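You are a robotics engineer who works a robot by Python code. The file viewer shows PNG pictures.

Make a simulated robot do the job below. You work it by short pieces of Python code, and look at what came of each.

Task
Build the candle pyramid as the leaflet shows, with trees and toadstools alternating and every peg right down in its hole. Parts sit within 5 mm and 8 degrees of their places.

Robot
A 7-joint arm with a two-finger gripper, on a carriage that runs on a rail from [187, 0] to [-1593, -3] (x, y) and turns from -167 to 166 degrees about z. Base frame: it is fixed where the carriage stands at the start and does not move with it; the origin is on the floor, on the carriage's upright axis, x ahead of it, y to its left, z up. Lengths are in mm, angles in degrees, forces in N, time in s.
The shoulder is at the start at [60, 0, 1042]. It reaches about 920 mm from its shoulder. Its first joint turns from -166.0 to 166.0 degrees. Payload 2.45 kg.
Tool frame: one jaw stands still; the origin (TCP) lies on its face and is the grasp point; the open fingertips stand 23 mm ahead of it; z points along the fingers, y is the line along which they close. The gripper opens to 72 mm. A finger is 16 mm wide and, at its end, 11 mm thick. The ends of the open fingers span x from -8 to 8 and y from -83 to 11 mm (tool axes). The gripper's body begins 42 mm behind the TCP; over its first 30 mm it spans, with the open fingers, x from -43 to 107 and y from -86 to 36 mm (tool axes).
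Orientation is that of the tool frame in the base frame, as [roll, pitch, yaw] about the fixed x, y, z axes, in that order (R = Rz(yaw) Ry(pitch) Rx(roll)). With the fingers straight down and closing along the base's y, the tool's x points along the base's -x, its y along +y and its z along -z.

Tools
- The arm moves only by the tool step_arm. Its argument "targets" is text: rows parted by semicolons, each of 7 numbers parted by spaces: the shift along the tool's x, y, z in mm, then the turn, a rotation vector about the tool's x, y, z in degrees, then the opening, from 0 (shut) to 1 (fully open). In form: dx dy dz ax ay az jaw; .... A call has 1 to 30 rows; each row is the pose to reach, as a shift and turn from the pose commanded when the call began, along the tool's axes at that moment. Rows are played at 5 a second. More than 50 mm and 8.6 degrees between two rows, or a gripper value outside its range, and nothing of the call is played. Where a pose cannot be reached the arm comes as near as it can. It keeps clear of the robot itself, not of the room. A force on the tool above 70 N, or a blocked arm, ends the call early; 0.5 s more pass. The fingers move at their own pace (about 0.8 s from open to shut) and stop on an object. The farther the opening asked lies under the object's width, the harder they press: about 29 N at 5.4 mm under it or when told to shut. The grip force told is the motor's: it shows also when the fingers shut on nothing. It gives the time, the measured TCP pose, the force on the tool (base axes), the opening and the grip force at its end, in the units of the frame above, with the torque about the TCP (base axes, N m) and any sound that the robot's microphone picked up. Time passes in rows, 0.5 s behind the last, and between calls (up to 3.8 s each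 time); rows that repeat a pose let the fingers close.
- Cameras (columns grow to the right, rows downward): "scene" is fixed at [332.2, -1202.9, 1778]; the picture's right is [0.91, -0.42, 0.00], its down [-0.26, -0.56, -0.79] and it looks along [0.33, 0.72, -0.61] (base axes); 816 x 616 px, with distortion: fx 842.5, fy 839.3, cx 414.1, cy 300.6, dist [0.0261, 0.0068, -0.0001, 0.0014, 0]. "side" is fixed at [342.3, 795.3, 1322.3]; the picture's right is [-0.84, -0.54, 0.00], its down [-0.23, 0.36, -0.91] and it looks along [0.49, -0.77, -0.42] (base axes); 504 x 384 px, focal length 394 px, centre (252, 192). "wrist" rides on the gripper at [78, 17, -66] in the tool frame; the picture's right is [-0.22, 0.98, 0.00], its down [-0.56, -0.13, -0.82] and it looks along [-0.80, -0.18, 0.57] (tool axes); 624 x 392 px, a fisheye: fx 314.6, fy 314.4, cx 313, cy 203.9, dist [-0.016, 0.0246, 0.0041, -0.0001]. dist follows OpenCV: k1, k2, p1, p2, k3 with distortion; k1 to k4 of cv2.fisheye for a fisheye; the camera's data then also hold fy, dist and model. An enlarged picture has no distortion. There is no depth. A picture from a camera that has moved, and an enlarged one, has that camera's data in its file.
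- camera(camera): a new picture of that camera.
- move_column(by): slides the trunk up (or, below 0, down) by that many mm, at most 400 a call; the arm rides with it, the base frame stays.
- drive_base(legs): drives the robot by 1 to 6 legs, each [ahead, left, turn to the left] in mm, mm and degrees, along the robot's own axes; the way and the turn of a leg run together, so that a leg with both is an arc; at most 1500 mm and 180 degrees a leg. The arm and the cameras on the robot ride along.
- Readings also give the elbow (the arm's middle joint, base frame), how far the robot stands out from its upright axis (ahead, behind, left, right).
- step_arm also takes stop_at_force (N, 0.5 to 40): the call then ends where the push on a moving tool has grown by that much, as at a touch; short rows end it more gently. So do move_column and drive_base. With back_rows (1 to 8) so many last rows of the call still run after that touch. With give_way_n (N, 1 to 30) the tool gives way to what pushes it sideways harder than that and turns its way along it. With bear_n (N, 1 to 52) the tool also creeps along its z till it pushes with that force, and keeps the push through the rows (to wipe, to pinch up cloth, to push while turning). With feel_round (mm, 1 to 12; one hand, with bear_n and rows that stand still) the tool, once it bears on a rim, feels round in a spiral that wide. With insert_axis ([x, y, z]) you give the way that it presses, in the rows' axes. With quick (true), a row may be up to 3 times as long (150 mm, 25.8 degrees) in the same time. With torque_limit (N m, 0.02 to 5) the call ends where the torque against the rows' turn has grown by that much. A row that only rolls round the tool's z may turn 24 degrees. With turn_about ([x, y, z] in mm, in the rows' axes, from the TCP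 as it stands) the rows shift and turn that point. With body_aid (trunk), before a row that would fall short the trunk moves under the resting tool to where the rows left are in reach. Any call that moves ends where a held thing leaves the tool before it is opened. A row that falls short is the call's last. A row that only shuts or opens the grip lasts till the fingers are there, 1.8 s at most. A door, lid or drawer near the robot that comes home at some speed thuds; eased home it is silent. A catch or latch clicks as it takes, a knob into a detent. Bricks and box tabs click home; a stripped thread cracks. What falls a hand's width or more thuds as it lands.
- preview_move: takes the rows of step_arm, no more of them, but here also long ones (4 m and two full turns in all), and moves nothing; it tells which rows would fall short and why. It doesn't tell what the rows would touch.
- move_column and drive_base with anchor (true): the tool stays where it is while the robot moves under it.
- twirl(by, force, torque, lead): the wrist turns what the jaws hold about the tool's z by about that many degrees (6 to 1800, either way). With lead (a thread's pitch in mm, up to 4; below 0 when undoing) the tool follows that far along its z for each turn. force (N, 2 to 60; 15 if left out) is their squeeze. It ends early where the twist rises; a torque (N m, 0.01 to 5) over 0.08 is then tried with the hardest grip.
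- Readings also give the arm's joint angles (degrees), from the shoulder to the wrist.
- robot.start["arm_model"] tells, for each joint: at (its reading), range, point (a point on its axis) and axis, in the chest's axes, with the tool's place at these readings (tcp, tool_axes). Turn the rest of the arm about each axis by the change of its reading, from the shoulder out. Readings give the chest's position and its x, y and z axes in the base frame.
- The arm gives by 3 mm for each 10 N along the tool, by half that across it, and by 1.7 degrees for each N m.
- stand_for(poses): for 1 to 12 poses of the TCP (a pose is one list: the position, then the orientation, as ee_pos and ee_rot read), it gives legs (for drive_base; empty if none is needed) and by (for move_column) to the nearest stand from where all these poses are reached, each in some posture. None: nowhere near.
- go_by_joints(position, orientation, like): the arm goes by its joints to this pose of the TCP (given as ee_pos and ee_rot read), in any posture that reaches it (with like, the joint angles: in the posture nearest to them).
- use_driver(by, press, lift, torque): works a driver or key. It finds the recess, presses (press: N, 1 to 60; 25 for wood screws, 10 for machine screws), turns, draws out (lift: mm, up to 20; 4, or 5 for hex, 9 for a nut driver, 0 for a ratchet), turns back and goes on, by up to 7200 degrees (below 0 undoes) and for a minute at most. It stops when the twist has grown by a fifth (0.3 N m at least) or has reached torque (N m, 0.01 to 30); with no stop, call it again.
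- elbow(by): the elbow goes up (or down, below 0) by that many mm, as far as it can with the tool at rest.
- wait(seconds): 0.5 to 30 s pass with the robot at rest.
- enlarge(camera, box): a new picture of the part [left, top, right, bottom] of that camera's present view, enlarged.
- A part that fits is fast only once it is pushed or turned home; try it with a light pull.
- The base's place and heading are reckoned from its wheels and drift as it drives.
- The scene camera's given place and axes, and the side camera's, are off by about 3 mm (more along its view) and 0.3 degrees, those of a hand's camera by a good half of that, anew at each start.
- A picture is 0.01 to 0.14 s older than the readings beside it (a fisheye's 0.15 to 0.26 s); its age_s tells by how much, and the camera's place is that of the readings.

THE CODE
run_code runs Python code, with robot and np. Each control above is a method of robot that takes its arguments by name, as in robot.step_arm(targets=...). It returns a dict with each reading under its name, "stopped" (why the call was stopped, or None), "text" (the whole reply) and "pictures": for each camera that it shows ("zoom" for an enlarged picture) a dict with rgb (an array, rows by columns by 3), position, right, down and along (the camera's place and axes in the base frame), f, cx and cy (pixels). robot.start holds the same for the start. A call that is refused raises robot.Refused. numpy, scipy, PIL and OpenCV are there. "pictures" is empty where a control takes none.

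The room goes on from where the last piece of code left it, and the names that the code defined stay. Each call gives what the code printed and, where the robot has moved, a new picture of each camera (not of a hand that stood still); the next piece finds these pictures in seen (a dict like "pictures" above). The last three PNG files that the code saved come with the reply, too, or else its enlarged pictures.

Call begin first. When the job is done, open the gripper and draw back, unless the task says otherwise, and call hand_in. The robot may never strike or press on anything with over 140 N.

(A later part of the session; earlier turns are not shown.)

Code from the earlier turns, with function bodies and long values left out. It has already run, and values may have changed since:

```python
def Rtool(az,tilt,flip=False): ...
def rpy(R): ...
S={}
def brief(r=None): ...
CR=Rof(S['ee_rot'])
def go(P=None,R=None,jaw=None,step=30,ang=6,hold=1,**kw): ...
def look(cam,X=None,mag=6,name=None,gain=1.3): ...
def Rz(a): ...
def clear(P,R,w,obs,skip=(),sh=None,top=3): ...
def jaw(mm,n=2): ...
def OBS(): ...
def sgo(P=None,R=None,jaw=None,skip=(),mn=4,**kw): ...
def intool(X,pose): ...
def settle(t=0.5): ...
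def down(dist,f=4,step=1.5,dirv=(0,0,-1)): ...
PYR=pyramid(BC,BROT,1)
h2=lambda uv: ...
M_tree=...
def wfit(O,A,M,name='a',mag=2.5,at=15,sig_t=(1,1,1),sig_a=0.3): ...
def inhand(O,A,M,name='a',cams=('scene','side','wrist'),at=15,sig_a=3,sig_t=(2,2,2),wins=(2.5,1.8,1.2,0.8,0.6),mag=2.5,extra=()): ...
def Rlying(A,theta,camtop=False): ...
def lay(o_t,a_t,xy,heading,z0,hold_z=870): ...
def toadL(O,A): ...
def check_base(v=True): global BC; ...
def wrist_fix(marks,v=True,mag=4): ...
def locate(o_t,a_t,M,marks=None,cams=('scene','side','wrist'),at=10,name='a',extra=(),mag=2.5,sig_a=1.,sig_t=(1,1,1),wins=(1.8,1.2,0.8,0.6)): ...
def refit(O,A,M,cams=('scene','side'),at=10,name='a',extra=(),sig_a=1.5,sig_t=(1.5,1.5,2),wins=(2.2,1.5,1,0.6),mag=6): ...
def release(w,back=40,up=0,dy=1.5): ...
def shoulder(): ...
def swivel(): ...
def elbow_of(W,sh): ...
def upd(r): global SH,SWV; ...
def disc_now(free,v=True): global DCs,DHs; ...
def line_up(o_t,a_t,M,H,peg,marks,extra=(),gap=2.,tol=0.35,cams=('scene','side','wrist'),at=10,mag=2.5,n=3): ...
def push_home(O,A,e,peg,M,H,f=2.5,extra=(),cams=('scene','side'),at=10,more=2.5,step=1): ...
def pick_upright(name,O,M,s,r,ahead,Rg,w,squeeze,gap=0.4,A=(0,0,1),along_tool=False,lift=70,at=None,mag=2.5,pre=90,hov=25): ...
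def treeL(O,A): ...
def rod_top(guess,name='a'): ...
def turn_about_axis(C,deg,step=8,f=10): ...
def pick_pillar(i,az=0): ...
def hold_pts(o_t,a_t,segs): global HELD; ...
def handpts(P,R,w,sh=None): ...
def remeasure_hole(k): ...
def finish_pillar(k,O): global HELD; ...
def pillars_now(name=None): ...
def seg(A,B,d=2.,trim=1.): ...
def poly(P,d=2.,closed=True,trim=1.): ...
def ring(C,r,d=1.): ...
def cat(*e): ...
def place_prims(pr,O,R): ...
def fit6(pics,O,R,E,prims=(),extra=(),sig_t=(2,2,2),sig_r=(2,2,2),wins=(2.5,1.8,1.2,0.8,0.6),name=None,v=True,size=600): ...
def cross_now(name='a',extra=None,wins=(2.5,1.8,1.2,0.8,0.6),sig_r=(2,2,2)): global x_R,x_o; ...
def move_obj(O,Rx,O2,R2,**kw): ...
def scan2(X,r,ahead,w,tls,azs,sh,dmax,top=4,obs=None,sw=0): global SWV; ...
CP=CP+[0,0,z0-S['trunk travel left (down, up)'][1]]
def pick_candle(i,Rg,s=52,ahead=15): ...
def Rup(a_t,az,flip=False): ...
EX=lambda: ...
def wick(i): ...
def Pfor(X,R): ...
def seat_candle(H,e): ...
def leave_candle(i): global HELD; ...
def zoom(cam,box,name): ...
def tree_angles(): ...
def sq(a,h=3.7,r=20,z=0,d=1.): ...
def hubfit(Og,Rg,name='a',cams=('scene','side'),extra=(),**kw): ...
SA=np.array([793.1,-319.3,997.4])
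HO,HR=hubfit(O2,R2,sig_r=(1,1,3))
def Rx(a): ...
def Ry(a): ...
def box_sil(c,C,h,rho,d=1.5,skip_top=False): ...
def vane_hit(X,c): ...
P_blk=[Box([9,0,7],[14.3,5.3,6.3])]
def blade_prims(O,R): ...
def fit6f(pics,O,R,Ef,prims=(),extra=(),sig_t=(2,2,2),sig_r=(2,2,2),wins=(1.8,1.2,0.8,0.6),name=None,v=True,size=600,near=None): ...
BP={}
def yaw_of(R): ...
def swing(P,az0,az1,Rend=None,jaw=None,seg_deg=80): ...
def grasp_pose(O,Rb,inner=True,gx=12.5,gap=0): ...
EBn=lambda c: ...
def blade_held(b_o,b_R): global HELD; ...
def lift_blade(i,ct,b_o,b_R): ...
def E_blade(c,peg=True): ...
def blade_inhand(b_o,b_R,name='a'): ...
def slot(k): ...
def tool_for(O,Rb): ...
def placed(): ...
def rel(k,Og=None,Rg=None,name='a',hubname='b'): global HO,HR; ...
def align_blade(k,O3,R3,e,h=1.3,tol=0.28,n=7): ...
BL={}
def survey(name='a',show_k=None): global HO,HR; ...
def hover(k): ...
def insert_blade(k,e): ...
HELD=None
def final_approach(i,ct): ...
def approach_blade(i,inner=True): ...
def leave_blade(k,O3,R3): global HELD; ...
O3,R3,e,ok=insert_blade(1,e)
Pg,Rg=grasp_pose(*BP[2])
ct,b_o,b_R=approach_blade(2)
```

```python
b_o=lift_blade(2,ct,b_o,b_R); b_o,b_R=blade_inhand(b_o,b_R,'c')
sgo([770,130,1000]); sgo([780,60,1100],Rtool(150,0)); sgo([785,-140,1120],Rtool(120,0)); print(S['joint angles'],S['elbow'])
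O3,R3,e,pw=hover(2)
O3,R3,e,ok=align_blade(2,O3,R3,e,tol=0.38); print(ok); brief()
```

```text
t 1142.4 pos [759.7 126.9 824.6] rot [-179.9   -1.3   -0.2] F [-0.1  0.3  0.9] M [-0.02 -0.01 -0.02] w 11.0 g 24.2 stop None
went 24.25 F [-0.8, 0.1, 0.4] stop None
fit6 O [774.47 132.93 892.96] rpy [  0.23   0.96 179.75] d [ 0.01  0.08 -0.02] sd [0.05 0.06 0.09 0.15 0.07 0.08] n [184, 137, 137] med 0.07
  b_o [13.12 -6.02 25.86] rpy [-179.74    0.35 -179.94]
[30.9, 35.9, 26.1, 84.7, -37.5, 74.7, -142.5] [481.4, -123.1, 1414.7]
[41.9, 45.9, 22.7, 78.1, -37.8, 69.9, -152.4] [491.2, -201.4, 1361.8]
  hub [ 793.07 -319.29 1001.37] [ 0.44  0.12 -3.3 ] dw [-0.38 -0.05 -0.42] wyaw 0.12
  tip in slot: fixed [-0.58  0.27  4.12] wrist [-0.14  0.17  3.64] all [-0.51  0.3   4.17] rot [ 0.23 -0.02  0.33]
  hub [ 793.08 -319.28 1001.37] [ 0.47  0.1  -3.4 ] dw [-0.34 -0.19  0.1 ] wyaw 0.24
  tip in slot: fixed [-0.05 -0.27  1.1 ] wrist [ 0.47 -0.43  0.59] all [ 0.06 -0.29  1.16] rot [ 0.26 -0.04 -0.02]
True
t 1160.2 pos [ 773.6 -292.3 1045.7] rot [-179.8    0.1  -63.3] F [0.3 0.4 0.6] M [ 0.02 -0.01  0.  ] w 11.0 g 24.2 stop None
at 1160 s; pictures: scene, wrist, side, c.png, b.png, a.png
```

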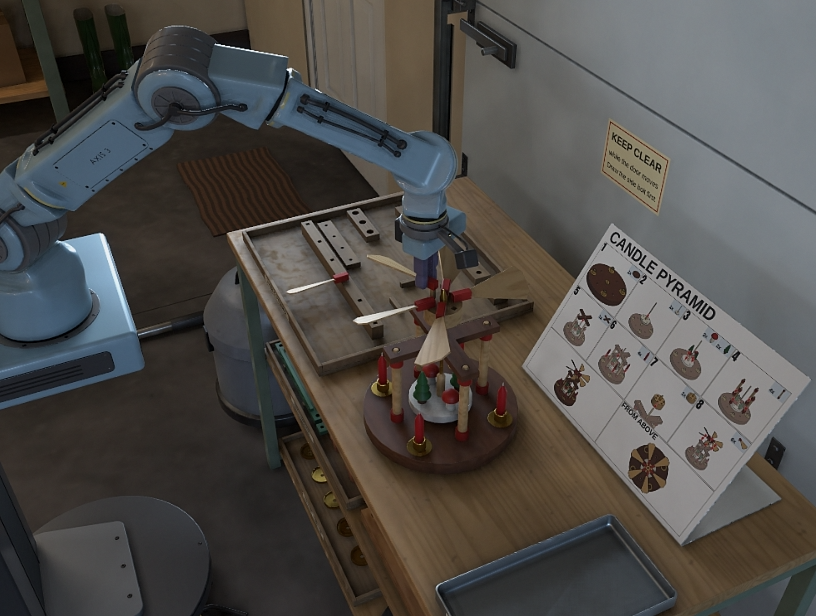

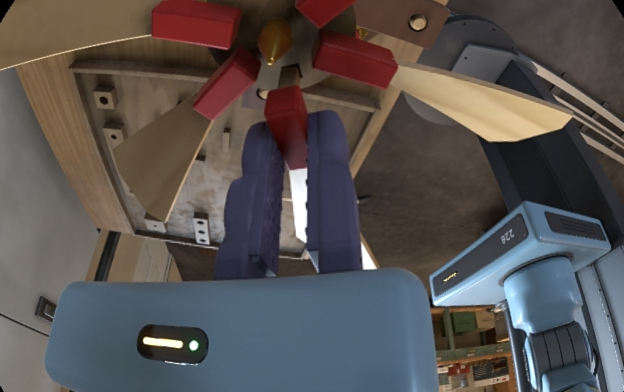

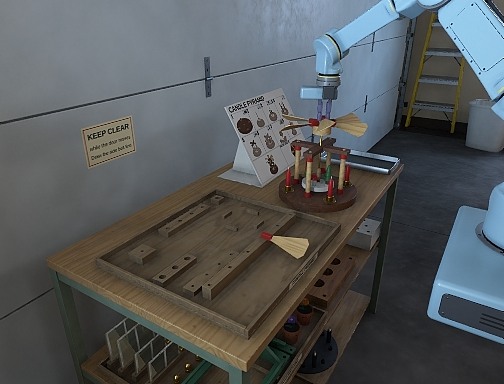

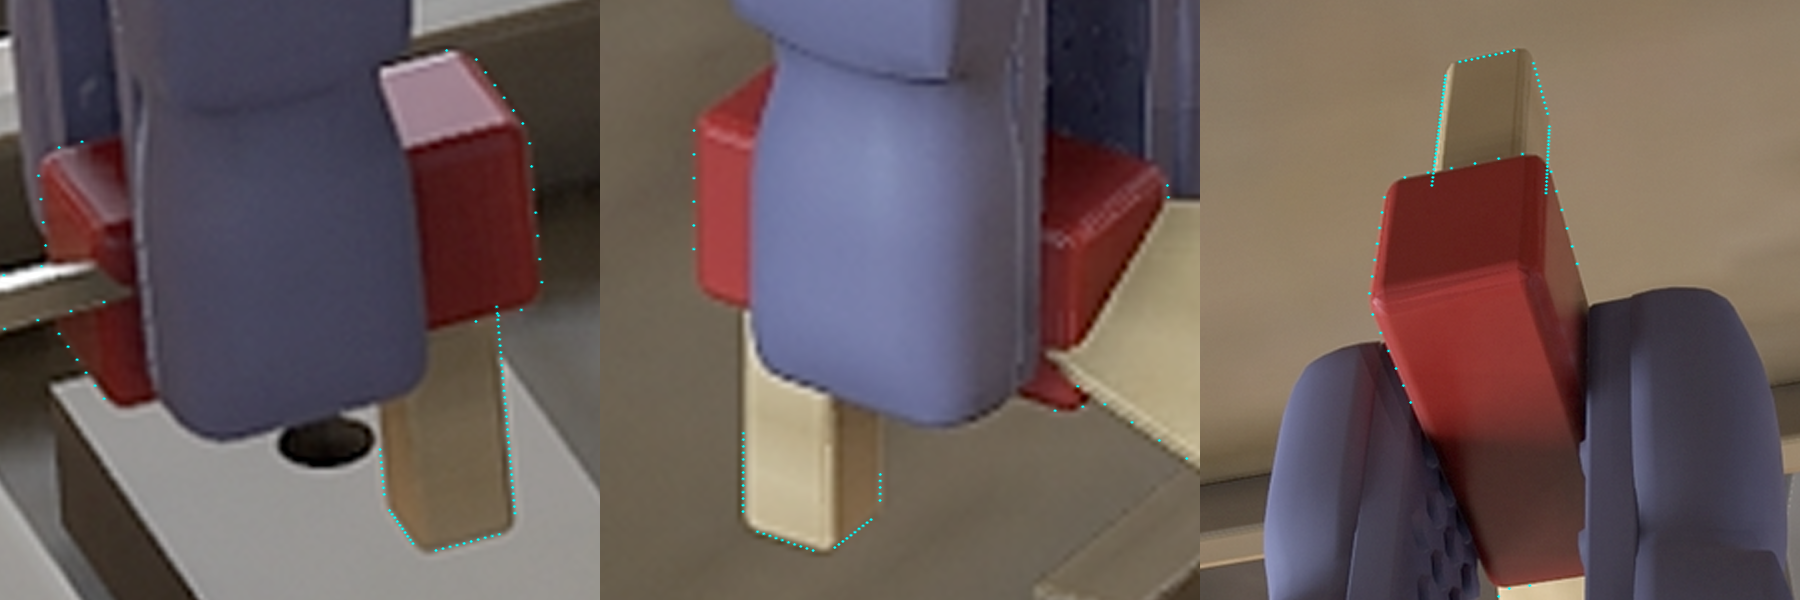

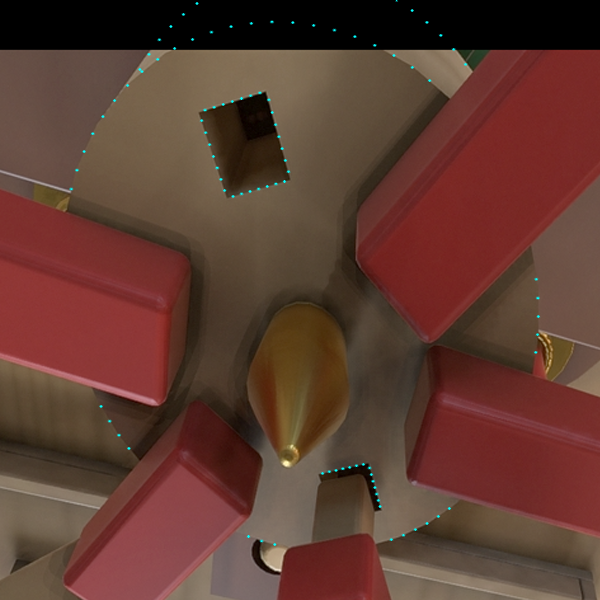

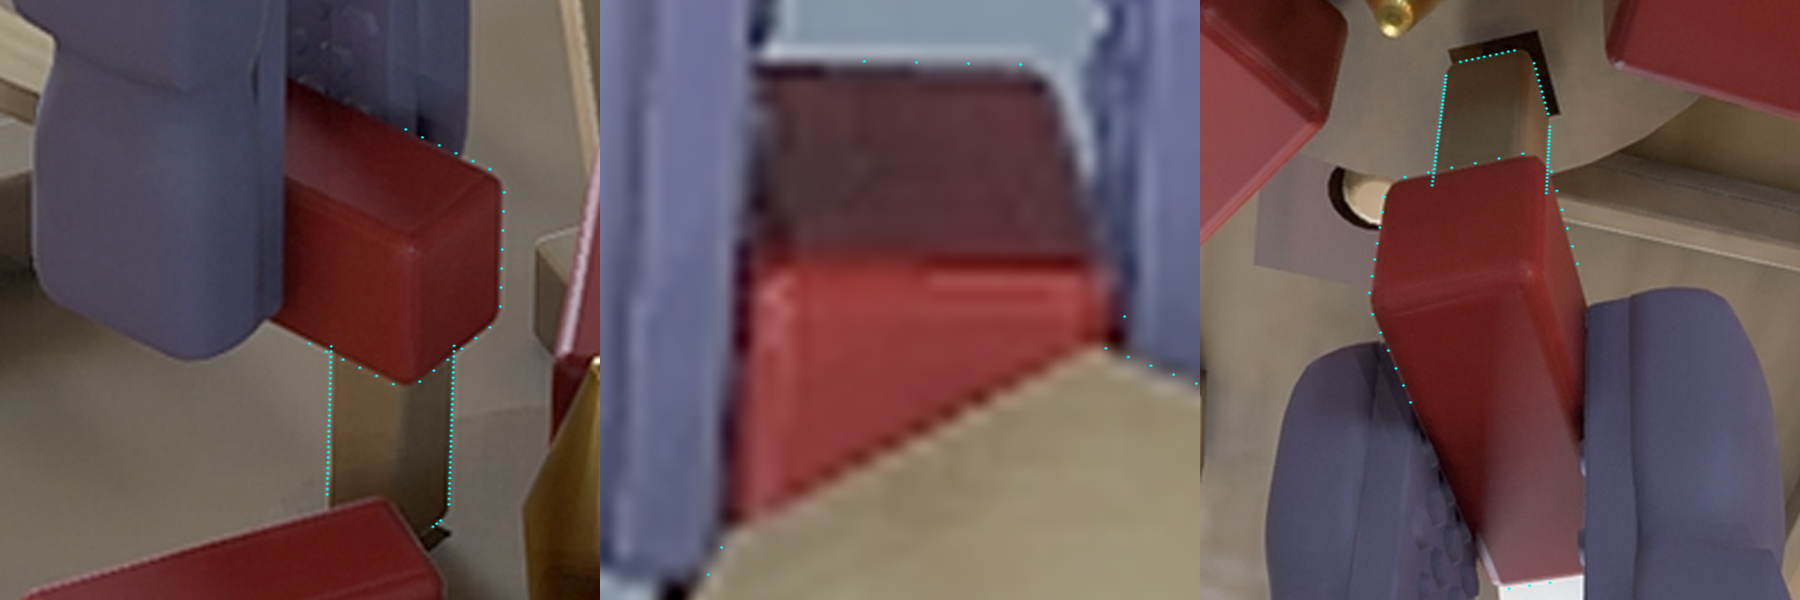

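```python
O3,R3,e,ok=insert_blade(2,e); print(ok); _h=HELD; HELD=None; print(clear(CP,CR,16,OBS())); HELD=_h
```

```text
went 7.2 F [0.0, 0.4, -0.1] stop None
  hub [ 793.1  -319.25 1001.38] [ 0.43  0.17 -3.65] dw [-0.31 -0.23 -0.5 ] wyaw 0.14
  tip in slot: fixed [-0.22  0.06 -5.62] wrist [ 0.38 -0.07 -5.97] all [-0.16  0.12 -5.54] rot [ 0.27 -0.02  0.15]
  >> stopped in row 19: the force on the tool changed by as much as was asked; the commanded pose now lies on the row's line, as far along as the tool got
went 13.36 F [0.8, 0.2, 1.0] stop stopped in row 19: the force on the tool changed by as much as was asked; the commanded pose now lies on the row's line, as far along as the tool got
  hub [ 793.45 -319.09 1001.42] [-0.72 -0.19 -3.59] dw [-0.28 -0.51 -0.27] wyaw 0.12
  tip in slot: fixed [ -0.2    0.01 -18.13] wrist [  0.58  -0.09 -18.46] all [ -0.2   -0.02 -18.11] rot [-0.01 -1.27  0.12]
t 1168.2 pos [ 773.1 -291.9 1027.9] rot [-179.8    0.   -63.3] F [-0.4  0.7 -0.1] M [ 0.01 -0.08 -0.01] w 11.0 g 23.7 stop None
True
(613, [(2.3, 'fix', 'hub'), (2.3, 'mov', 'hub'), (3.1, 'mov', 'blade1')])
at 1168 s; pictures: scene, wrist, side, b.png, a.png
```

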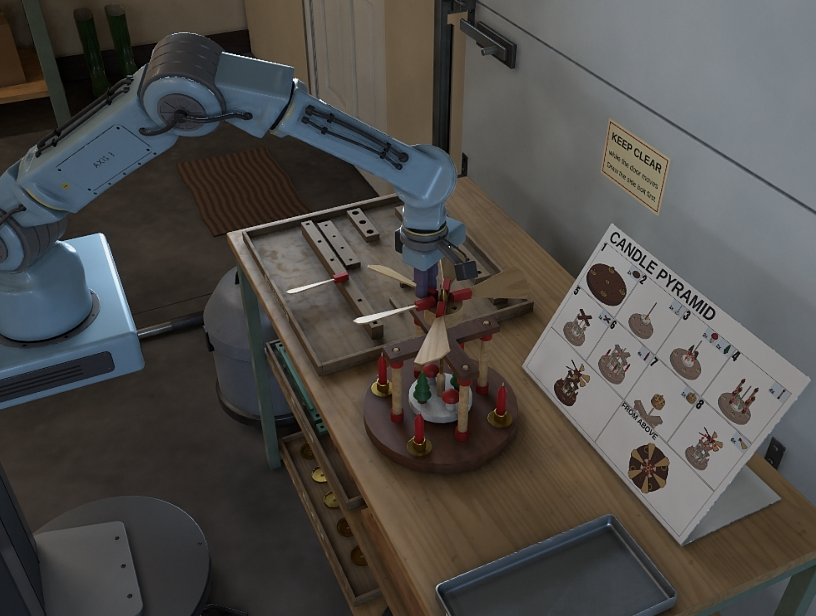

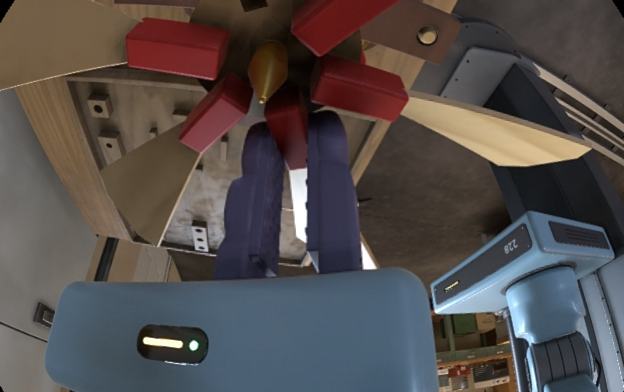

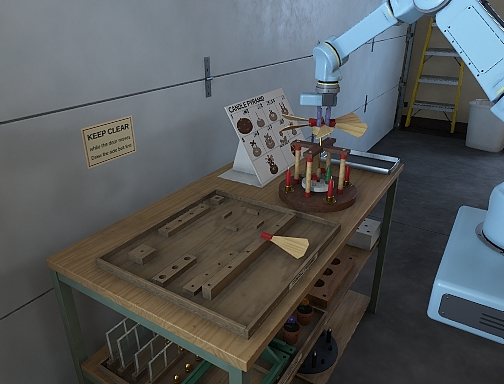

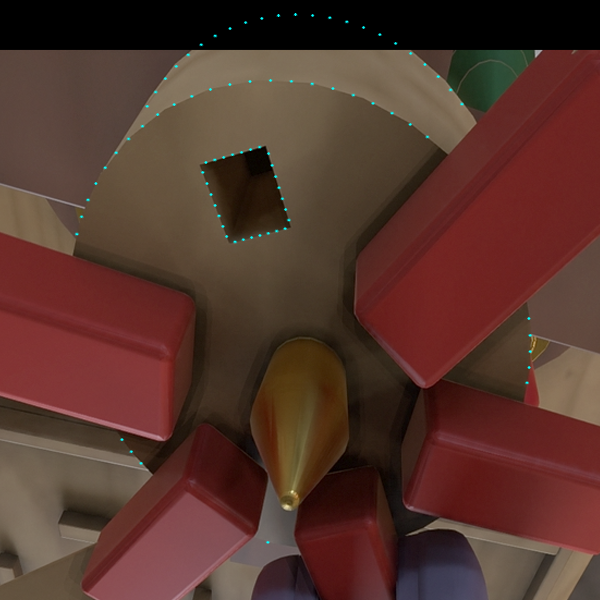

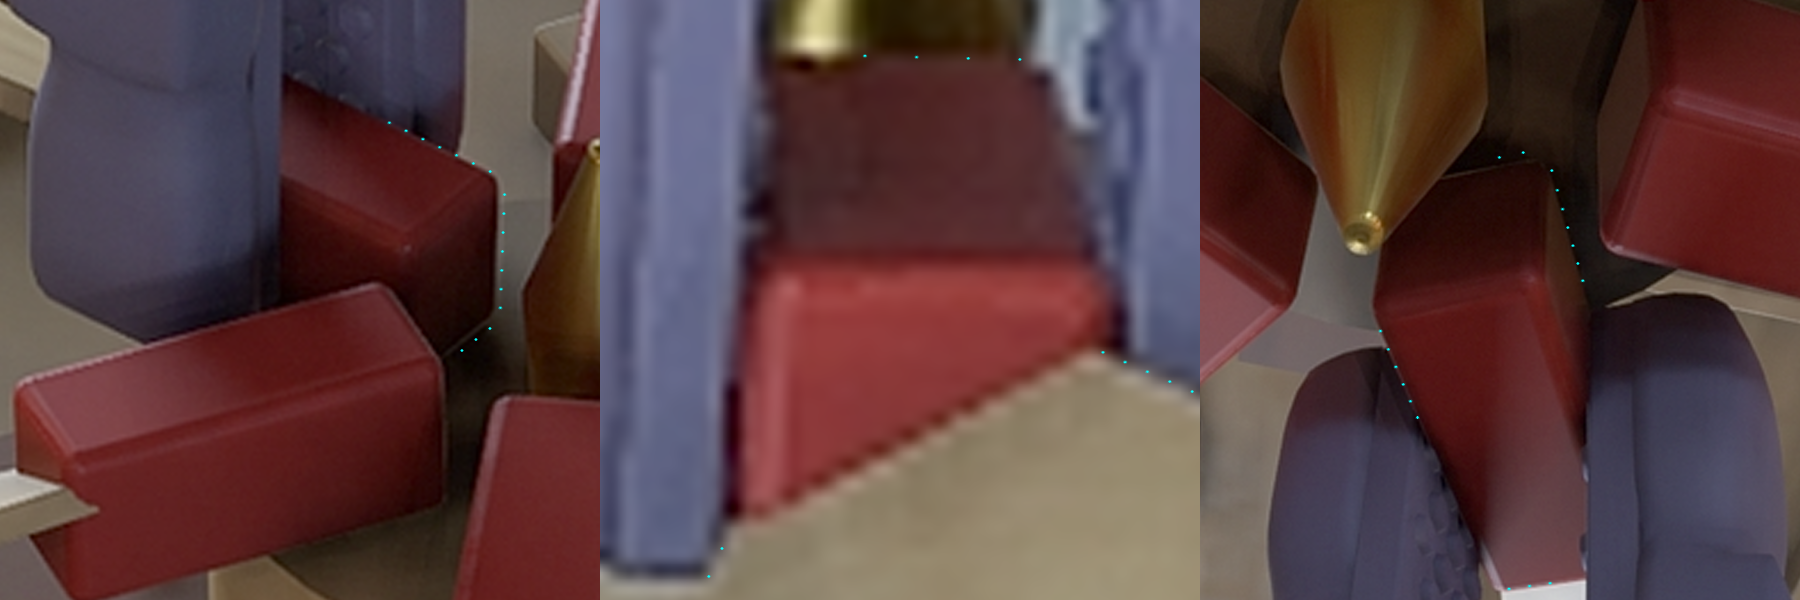

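```python
leave_blade(2,O3,R3)
sgo(CP+[0,0,25]); swing([775,-80,1120],117,0,jaw=20/72)
Pg,Rg=grasp_pose(*BP[3])
swing(Pg+[0,0,130],0,-140); settle()
survey('c',show_k=2)
ct,b_o,b_R=approach_blade(3)
```

```text
[7.8, 30.4, -1.2, 90.6, -18.3, 68.9, -28.1] [478.1, -32.9, 1438.6]
[-29.0, 47.5, -34.3, 102.6, 25.7, 48.9, 101.0] [534.2, 134.2, 1357.1]
hub [ 792.96 -318.45 1001.36] [-1.35 -0.51 -4.09]
  blade 0 in slot [ 0.07 -0.03  0.21] [-0.01  1.56 -0.19]
  blade 3 in slot [0.28 0.17 0.26] [ 2.74  1.07 -0.39]
  blade 4 in slot [-0.   -0.16  0.19] [0.46 1.31 0.  ]
  blade 1 in slot [-0.07 -0.27  0.34] [ 0.19  2.02 -0.02]
  blade 2 in slot [-0.07 -0.29 -0.07] [0.62 1.71 0.05]
fit6 O [773.43  60.6  798.3 ] rpy [  -0.28    1.72 -179.86] d [-0.47  1.3  -0.3 ] sd [0.37 0.18 0.58 0.29 0.25 0.11] n [94] med 0.06
  in tool [ -2.16 -10.07  43.57]
fit6 O [773.15  60.46 798.29] rpy [  -0.26    1.73 -179.94] d [-0.75  1.16 -0.31] sd [0.41 0.21 0.53 0.35 0.24 0.12] n [86] med 0.05
  in tool [-0.25 -9.49 23.51] [-29.4, 63.7, -34.8, 101.9, 52.9, 40.0, 124.4] [583.7, 167.1, 1254.5]
at 1193 s; pictures: scene, wrist, side, c.png, b.png, a.png
```

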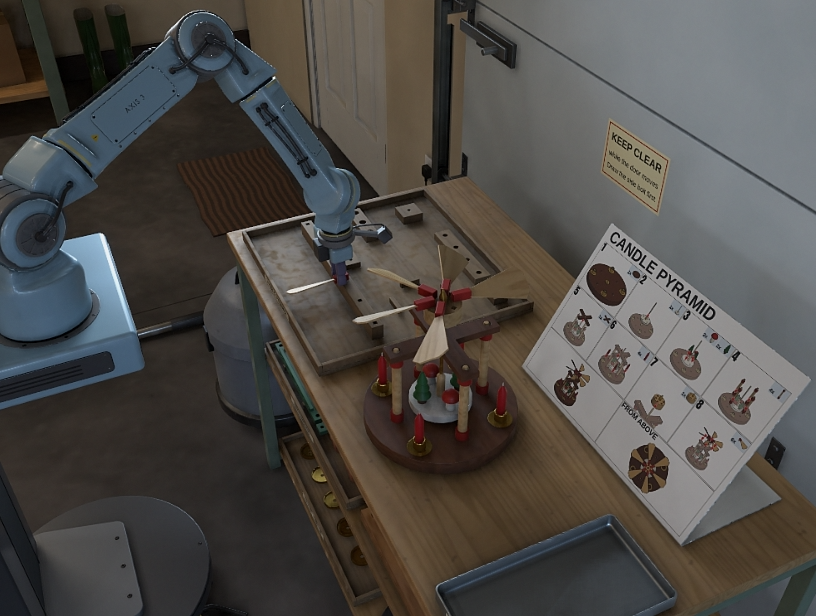

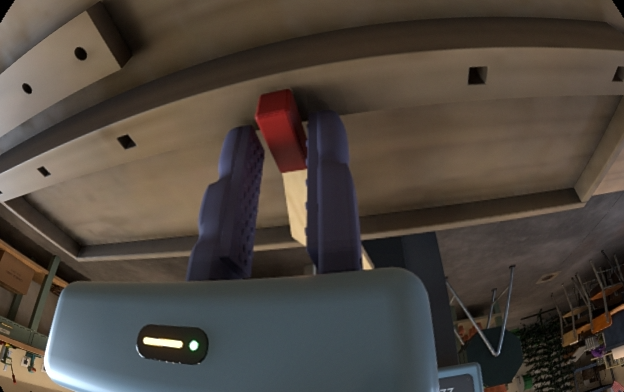

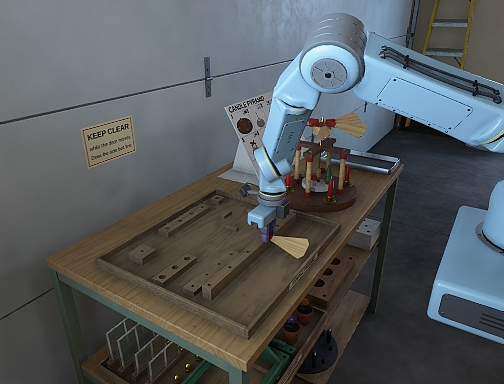

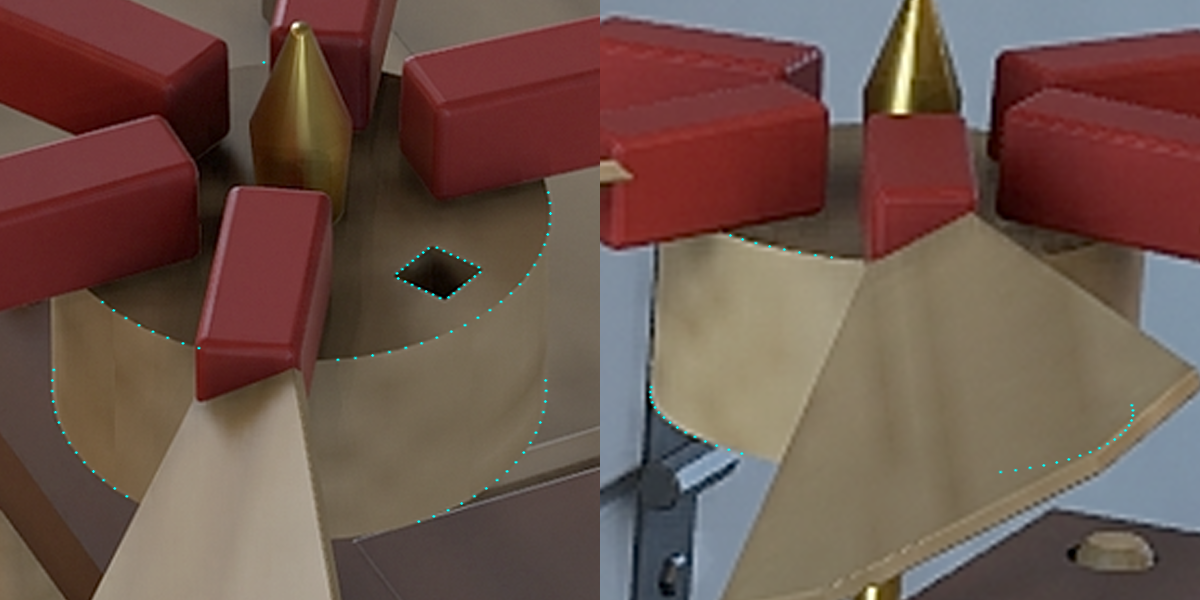

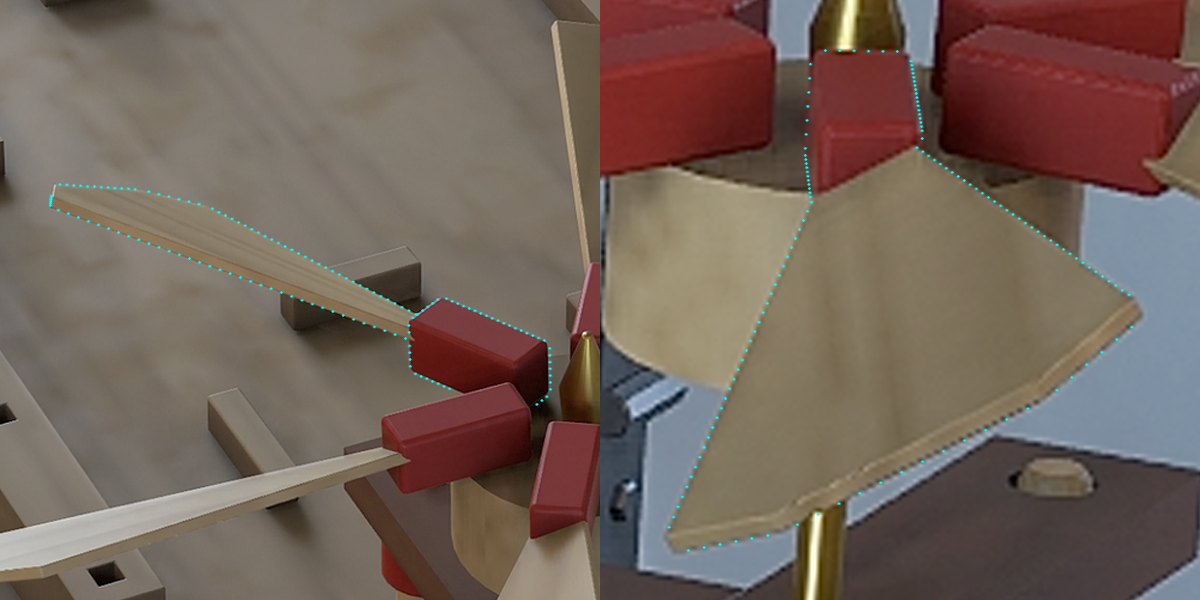

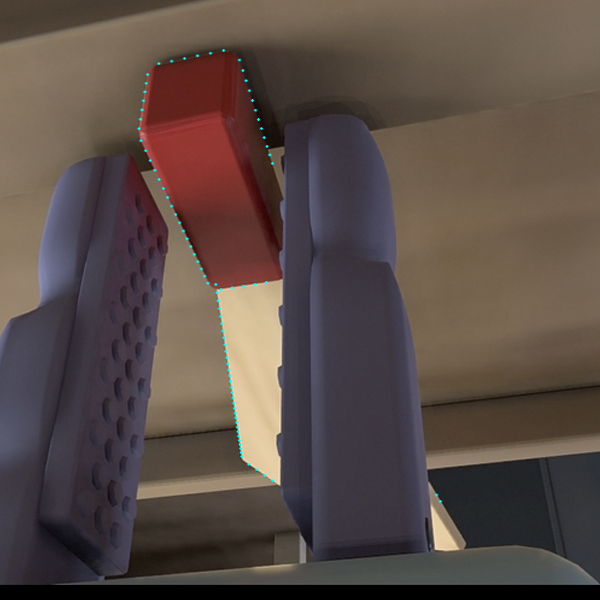

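```python
b_o=lift_blade(3,ct,b_o,b_R); b_o,b_R=blade_inhand(b_o,b_R,'c')
sgo([760,40,1120]); swing([790,-200,1125],-180,-70)
O3,R3,e,pw=hover(5)
O3,R3,e,ok=align_blade(5,O3,R3,e,tol=0.38); print(ok); brief()
```

```text
t 1195.3 pos [759.8  54.6 823.5] rot [-179.9   -1.7    0. ] F [0.5 0.1 0.6] M [0.   0.   0.01] w 11.2 g 18.6 stop None
went 24.43 F [-0.3, 0.6, -0.1] stop None
fit6 O [773.34  59.48 892.61] rpy [   0.22    1.46 -179.96] d [ 0.    0.15 -0.03] sd [0.05 0.07 0.09 0.15 0.07 0.08] n [184, 148, 138] med 0.09
  b_o [12.23 -6.01 26.09] rpy [-179.83    0.24  179.97]
[8.3, 37.8, -20.2, 78.8, -8.1, 77.6, 17.9] [516.3, -51.0, 1404.0]
[23.3, 54.1, -17.3, 59.1, -8.8, 80.3, 2.5] [563.2, -148.4, 1316.9]
  hub [ 792.99 -318.48 1001.4 ] [-1.47 -0.55 -4.13] dw [ 0.54 -0.4   0.34] wyaw -0.0
  tip in slot: fixed [-0.18  0.5   4.41] wrist [0.49 0.31 3.84] all [-0.07  0.49  4.48] rot [ 0.01  0.13 -0.17]
  hub [ 793.   -318.48 1001.4 ] [-1.49 -0.57 -4.12] dw [0.68 0.33 0.07] wyaw 0.01
  tip in slot: fixed [-0.29  0.5   0.97] wrist [0.43 0.34 0.43] all [-0.14  0.52  1.04] rot [-0.01  0.18 -0.17]
  hub [ 793.   -318.48 1001.4 ] [-1.47 -0.55 -4.  ] dw [ 0.73 -0.48  0.04] wyaw 0.0
  tip in slot: fixed [-0.2   0.07  0.63] wrist [ 0.51 -0.09  0.04] all [-0.07  0.08  0.67] rot [ 0.26 -0.12  0.04]
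True
t 1216.9 pos [ 811.7 -343.5 1046.3] rot [-179.6    1.5  116.2] F [-0.2  1.1  0.5] M [0.02 0.   0.03] w 11.2 g 18.8 stop None
at 1217 s; pictures: scene, wrist, side, c.png, b.png, a.png
```

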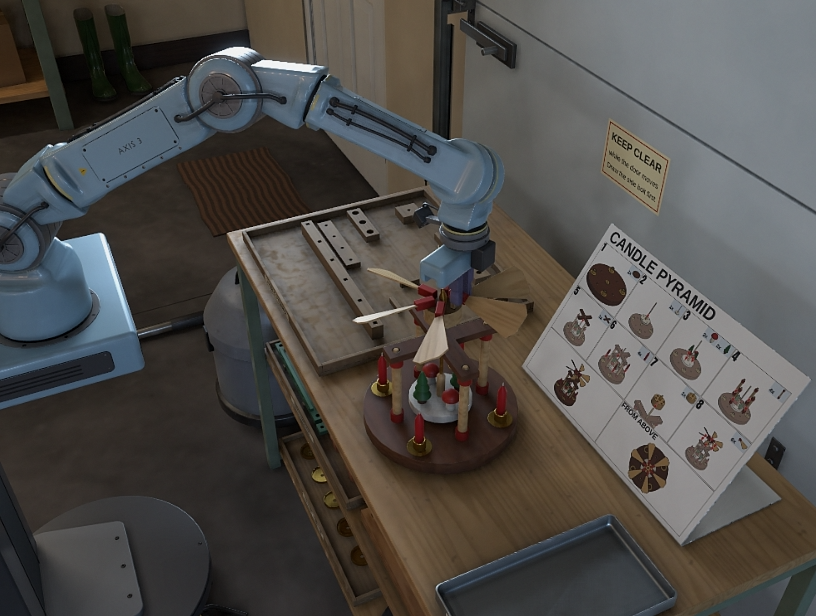

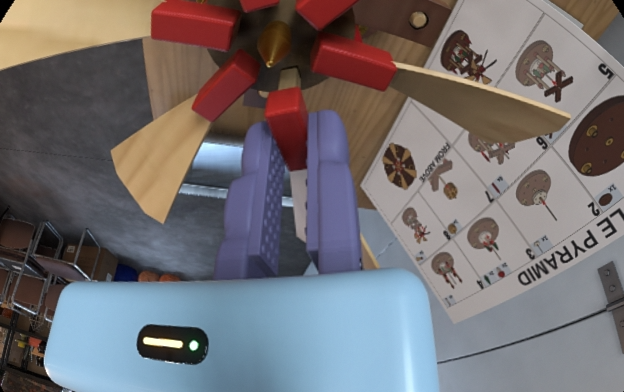

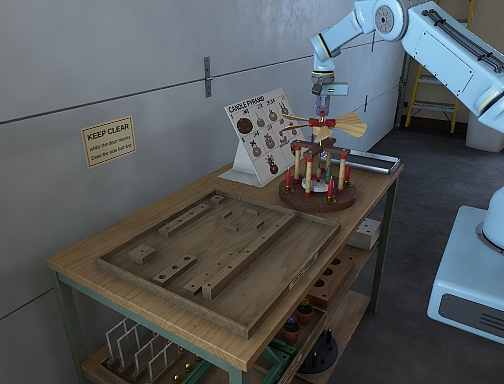

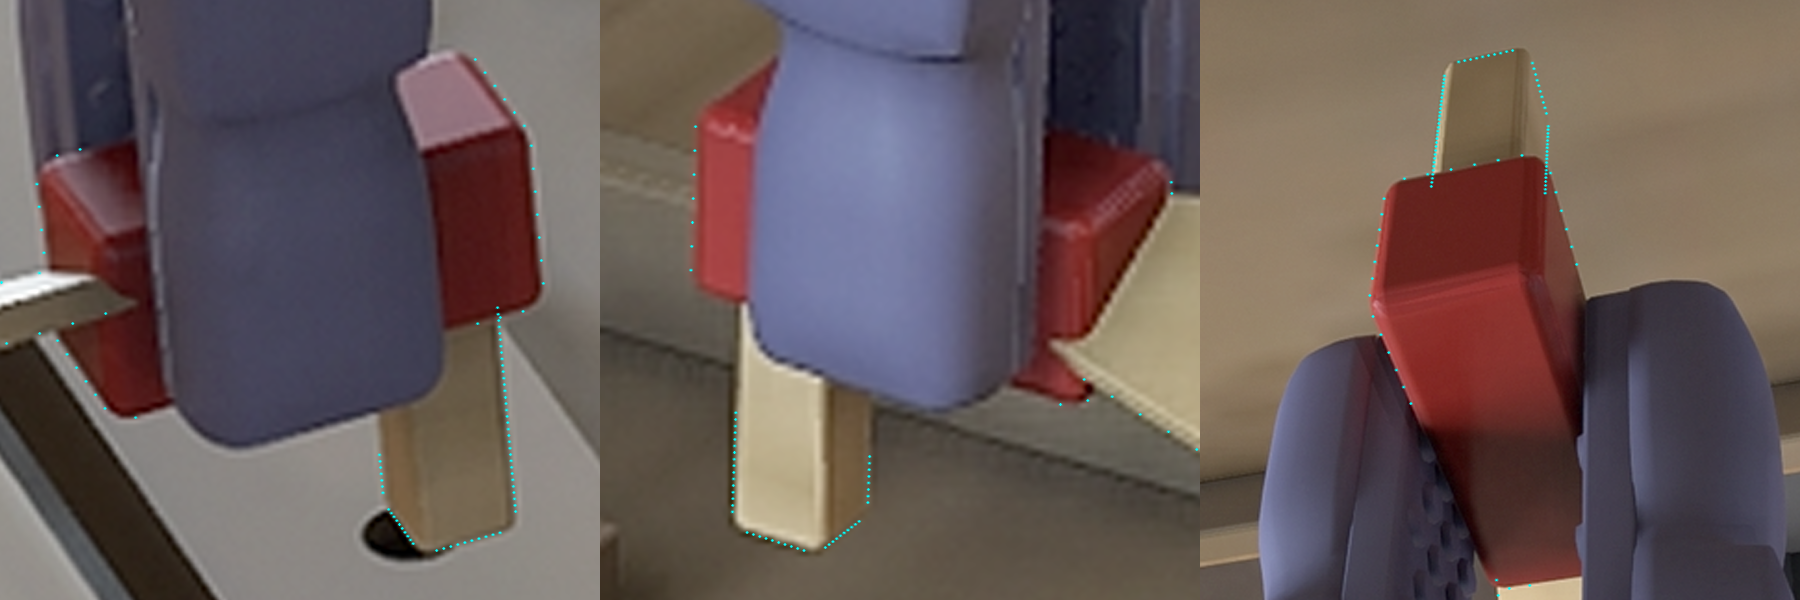

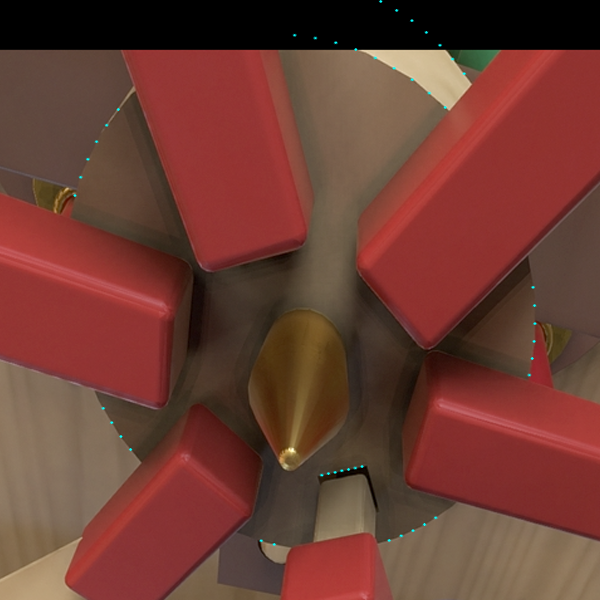

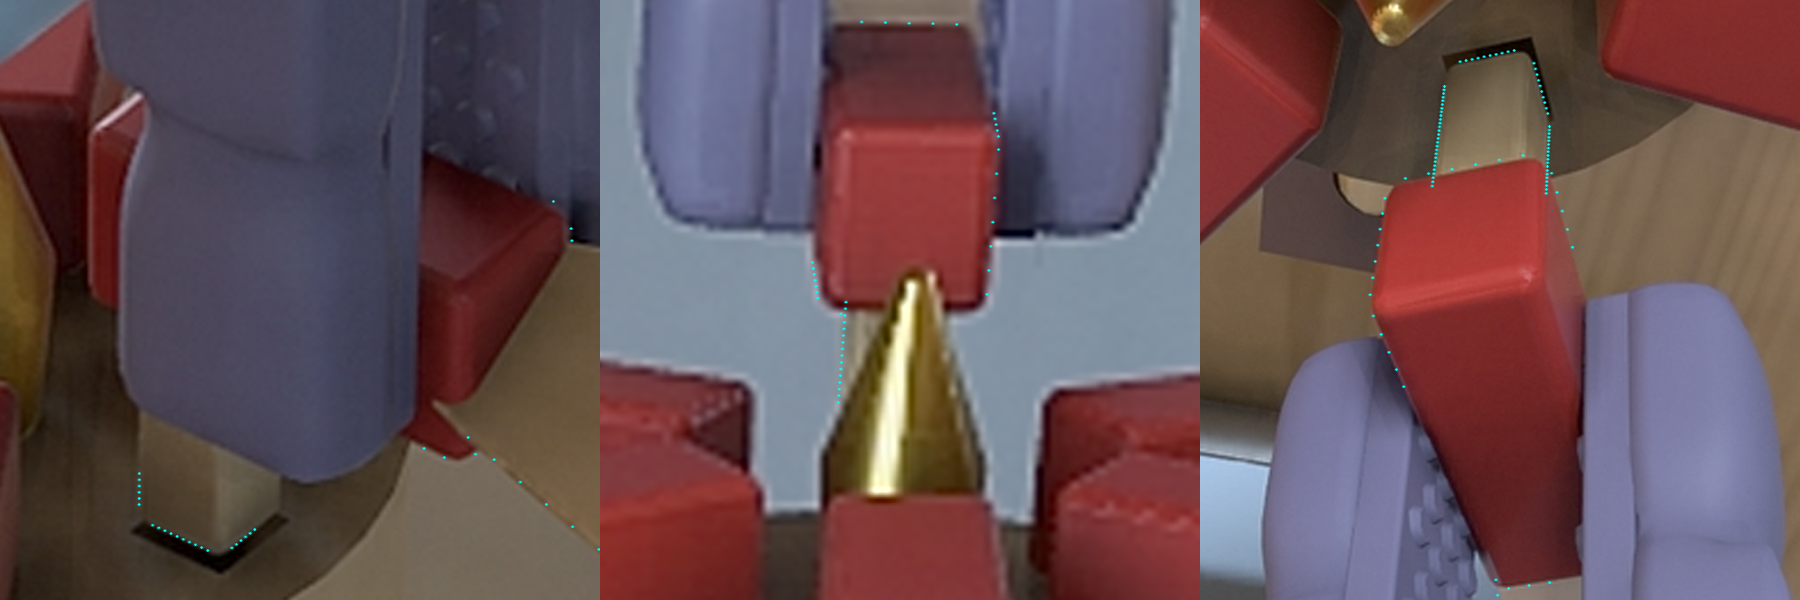

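```python
O3,R3,e,ok=insert_blade(5,e); print(ok)
X=PYR['figD_'][0][1]; ex=[o for n,v_ in PYR.items() if n!='figD_' for o in v_]
O,A=refit(X,[0,0,1],M_tree,at=30,extra=ex,name='c',sig_t=(3,3,0.5),sig_a=0.5,wins=(3,2.2,1.5,1,0.6)); d=O-SA; print(np.degrees(np.arctan2(-d[1],-d[0])))
```

```text
went 5.18 F [-0.7, 1.0, -0.1] stop None
  hub [ 792.94 -318.53 1001.4 ] [-1.43 -0.6  -3.99] dw [ 0.54 -0.01 -0.56] wyaw 0.0
  tip in slot: fixed [-0.13 -0.37 -4.7 ] wrist [ 0.6  -0.32 -5.16] all [-0.08 -0.07 -4.78] rot [ 0.34 -0.22  0.07]
  >> stopped in row 20: the force on the tool changed by as much as was asked; the commanded pose now lies on the row's line, as far along as the tool got
went 14.71 F [0.6, -0.3, 0.7] stop stopped in row 20: the force on the tool changed by as much as was asked; the commanded pose now lies on the row's line, as far along as the tool got
  hub [ 792.83 -318.58 1001.37] [-0.25 -0.23 -3.97] dw [ 1.16 -0.12  0.72] wyaw 0.0
  tip in slot: fixed [  0.09  -0.22 -18.19] wrist [  0.85  -0.33 -18.5 ] all [  0.1   -0.16 -18.18] rot [ 0.15 -1.48  0.13]
t 1225.0 pos [ 810.2 -344.9 1026.2] rot [-179.6    1.5  116.2] F [ 0.1 -0.7  0.5] M [0.02 0.01 0.02] w 11.2 g 18.7 stop None
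True
fit O [ 759.07 -320.13  811.39] tilt [-0.    0.11] d [-0.13 -0.85  0.19] sd [0.11 0.16 0.07 0.24 0.17] n [187, 147] med 0.13
1.39009464489403
at 1225 s; pictures: scene, wrist, side, b.png, a.png, c.png
```

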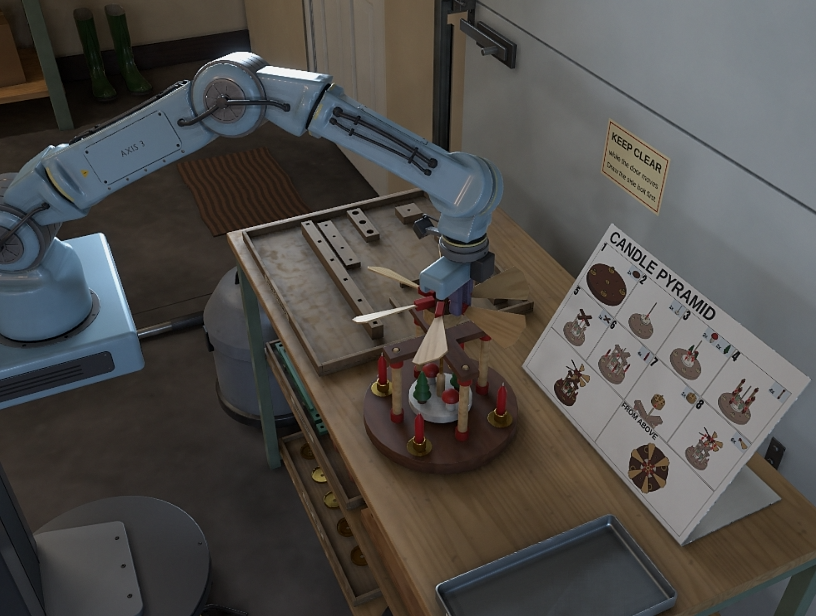

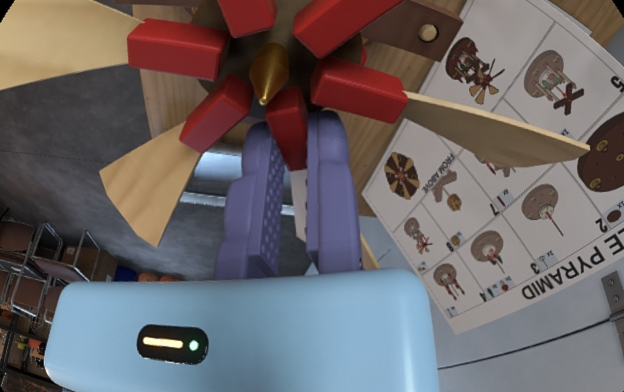

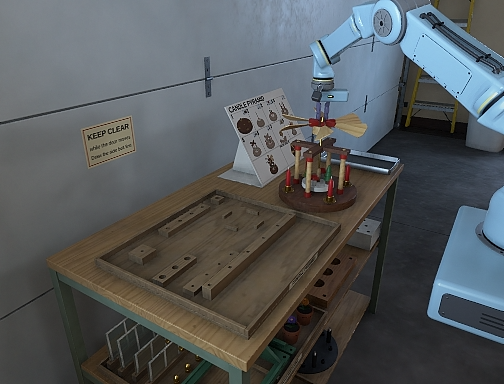

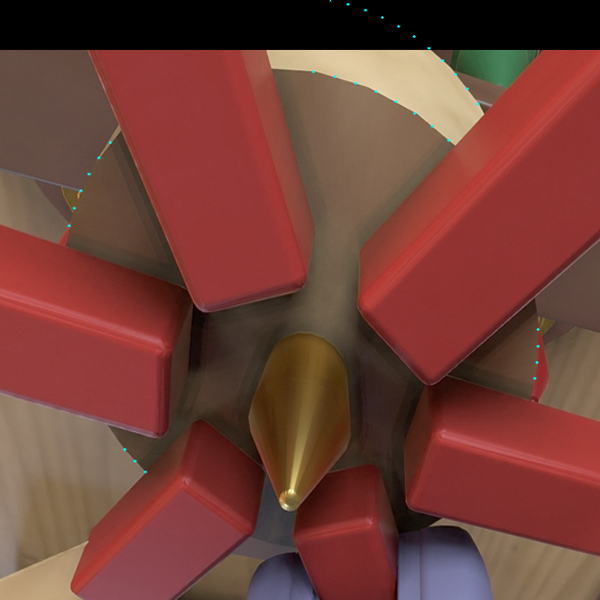

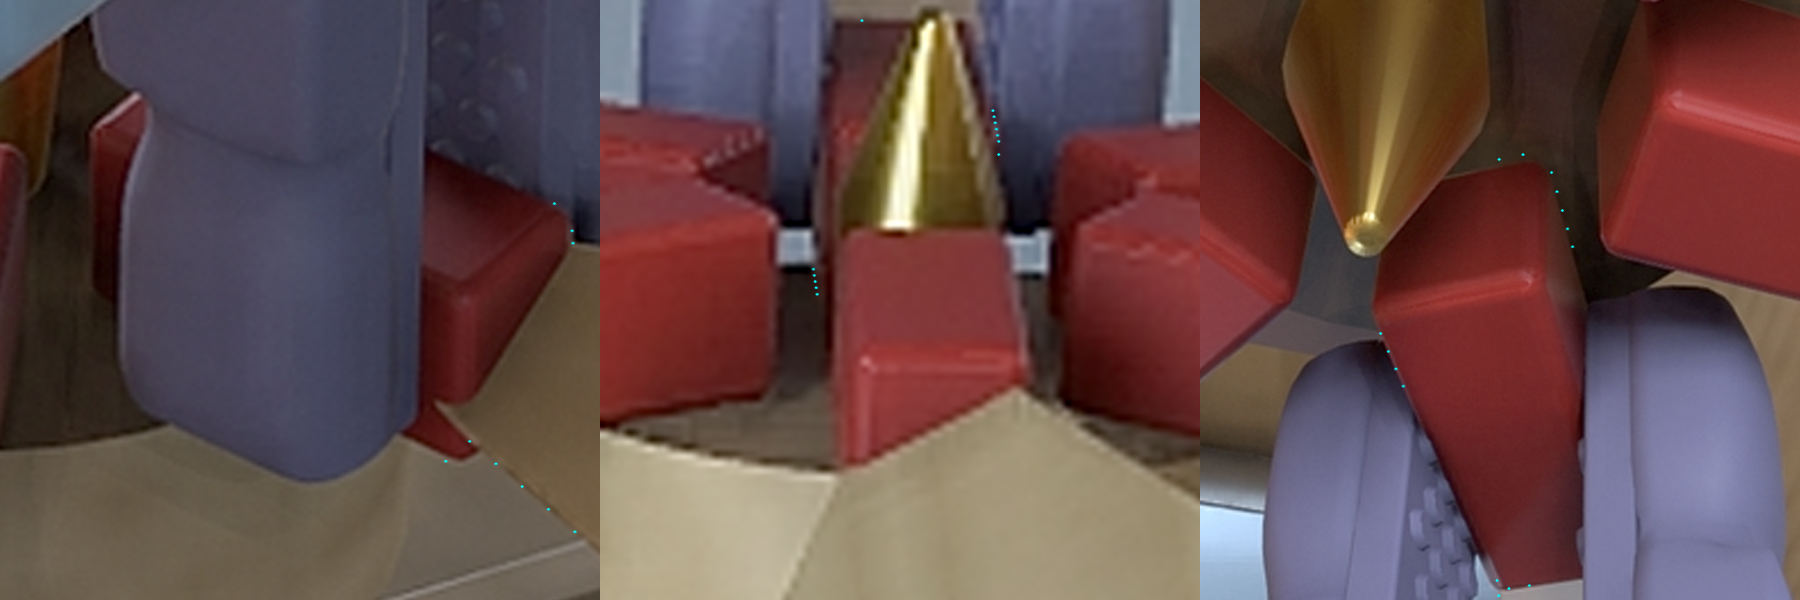

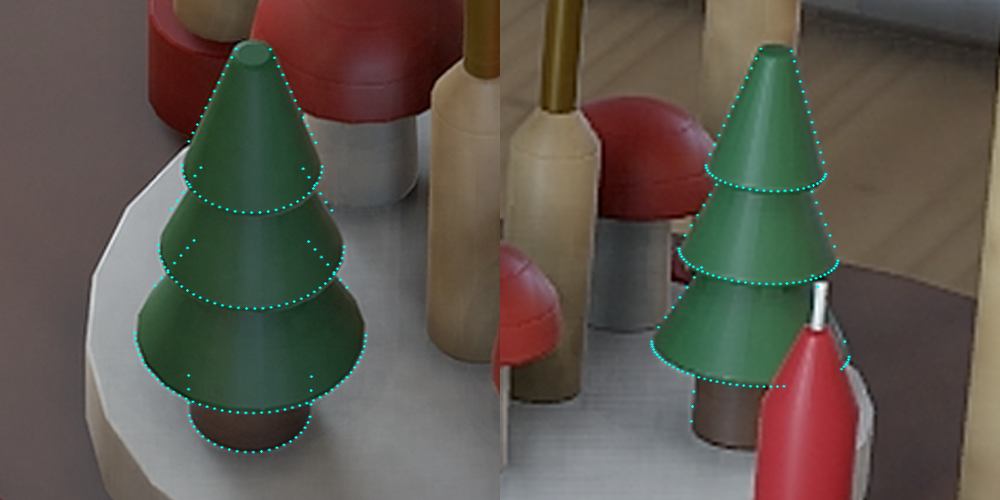

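```python
H0=HO.copy(); r=turn_about_axis(HO,4.8,step=0.6,f=4); settle(); brief()
HR=Rz(4.8)@HR
for k in BL:
    O,R=BL[k]; BL[k]=(H0+Rz(4.8)@(O-H0),Rz(4.8)@R); PYR['blade%d'%k]=blade_prims(*BL[k])
O3,R3=H0+Rz(4.8)@(O3-H0),Rz(4.8)@R3
leave_blade(5,O3,R3)
sgo(CP+[0,0,30]); sgo([720,40,1150],Rtool(-20,0),jaw=1.0); settle()
survey('a',show_k=5)
for k in BL: print(k,BL[k][0],rpy(BL[k][1]))
```

```text
t 1227.8 pos [ 813.3 -343.  1028.2] rot [-179.7    1.2  120.8] F [-0.9 -0.1  1.5] M [0.05 0.04 0.  ] w 11.2 g 18.2 stop None
hub [ 793.04 -318.67 1001.35] [-0.07 -0.04  0.83]
  blade 0 in slot [ 0.04 -1.07  0.11] [ 0.11  1.51 -2.73]
  blade 3 in slot [-0.   -1.    0.28] [ 0.18  1.6  -2.82]
  blade 4 in slot [-0.08 -1.1   0.14] [ 0.5   1.41 -2.79]
  blade 1 in slot [ 0.19 -1.64  0.36] [-0.33  1.38 -0.54]
  blade 2 in slot [-0.16 -1.09  0.06] [ 0.4   1.68 -2.8 ]
  blade 5 in slot [ 0.15 -0.77  0.28] [-0.24  1.47 -2.73]
0 [ 813.09 -319.45 1001.47] [ 0.04  1.46 -1.91]
3 [ 773.03 -317.95 1001.61] [  0.25   1.65 178.01]
4 [ 782.37 -335.53 1001.5 ] [   0.57    1.38 -121.97]
1 [ 804.31 -301.84 1001.69] [-0.4   1.42 60.29]
2 [ 783.8  -301.08 1001.38] [  0.4    1.76 118.03]
5 [ 802.7  -336.37 1001.66] [ -0.23   1.38 -61.9 ]
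at 1239 s; pictures: scene, wrist, side, a.png, b.png
```

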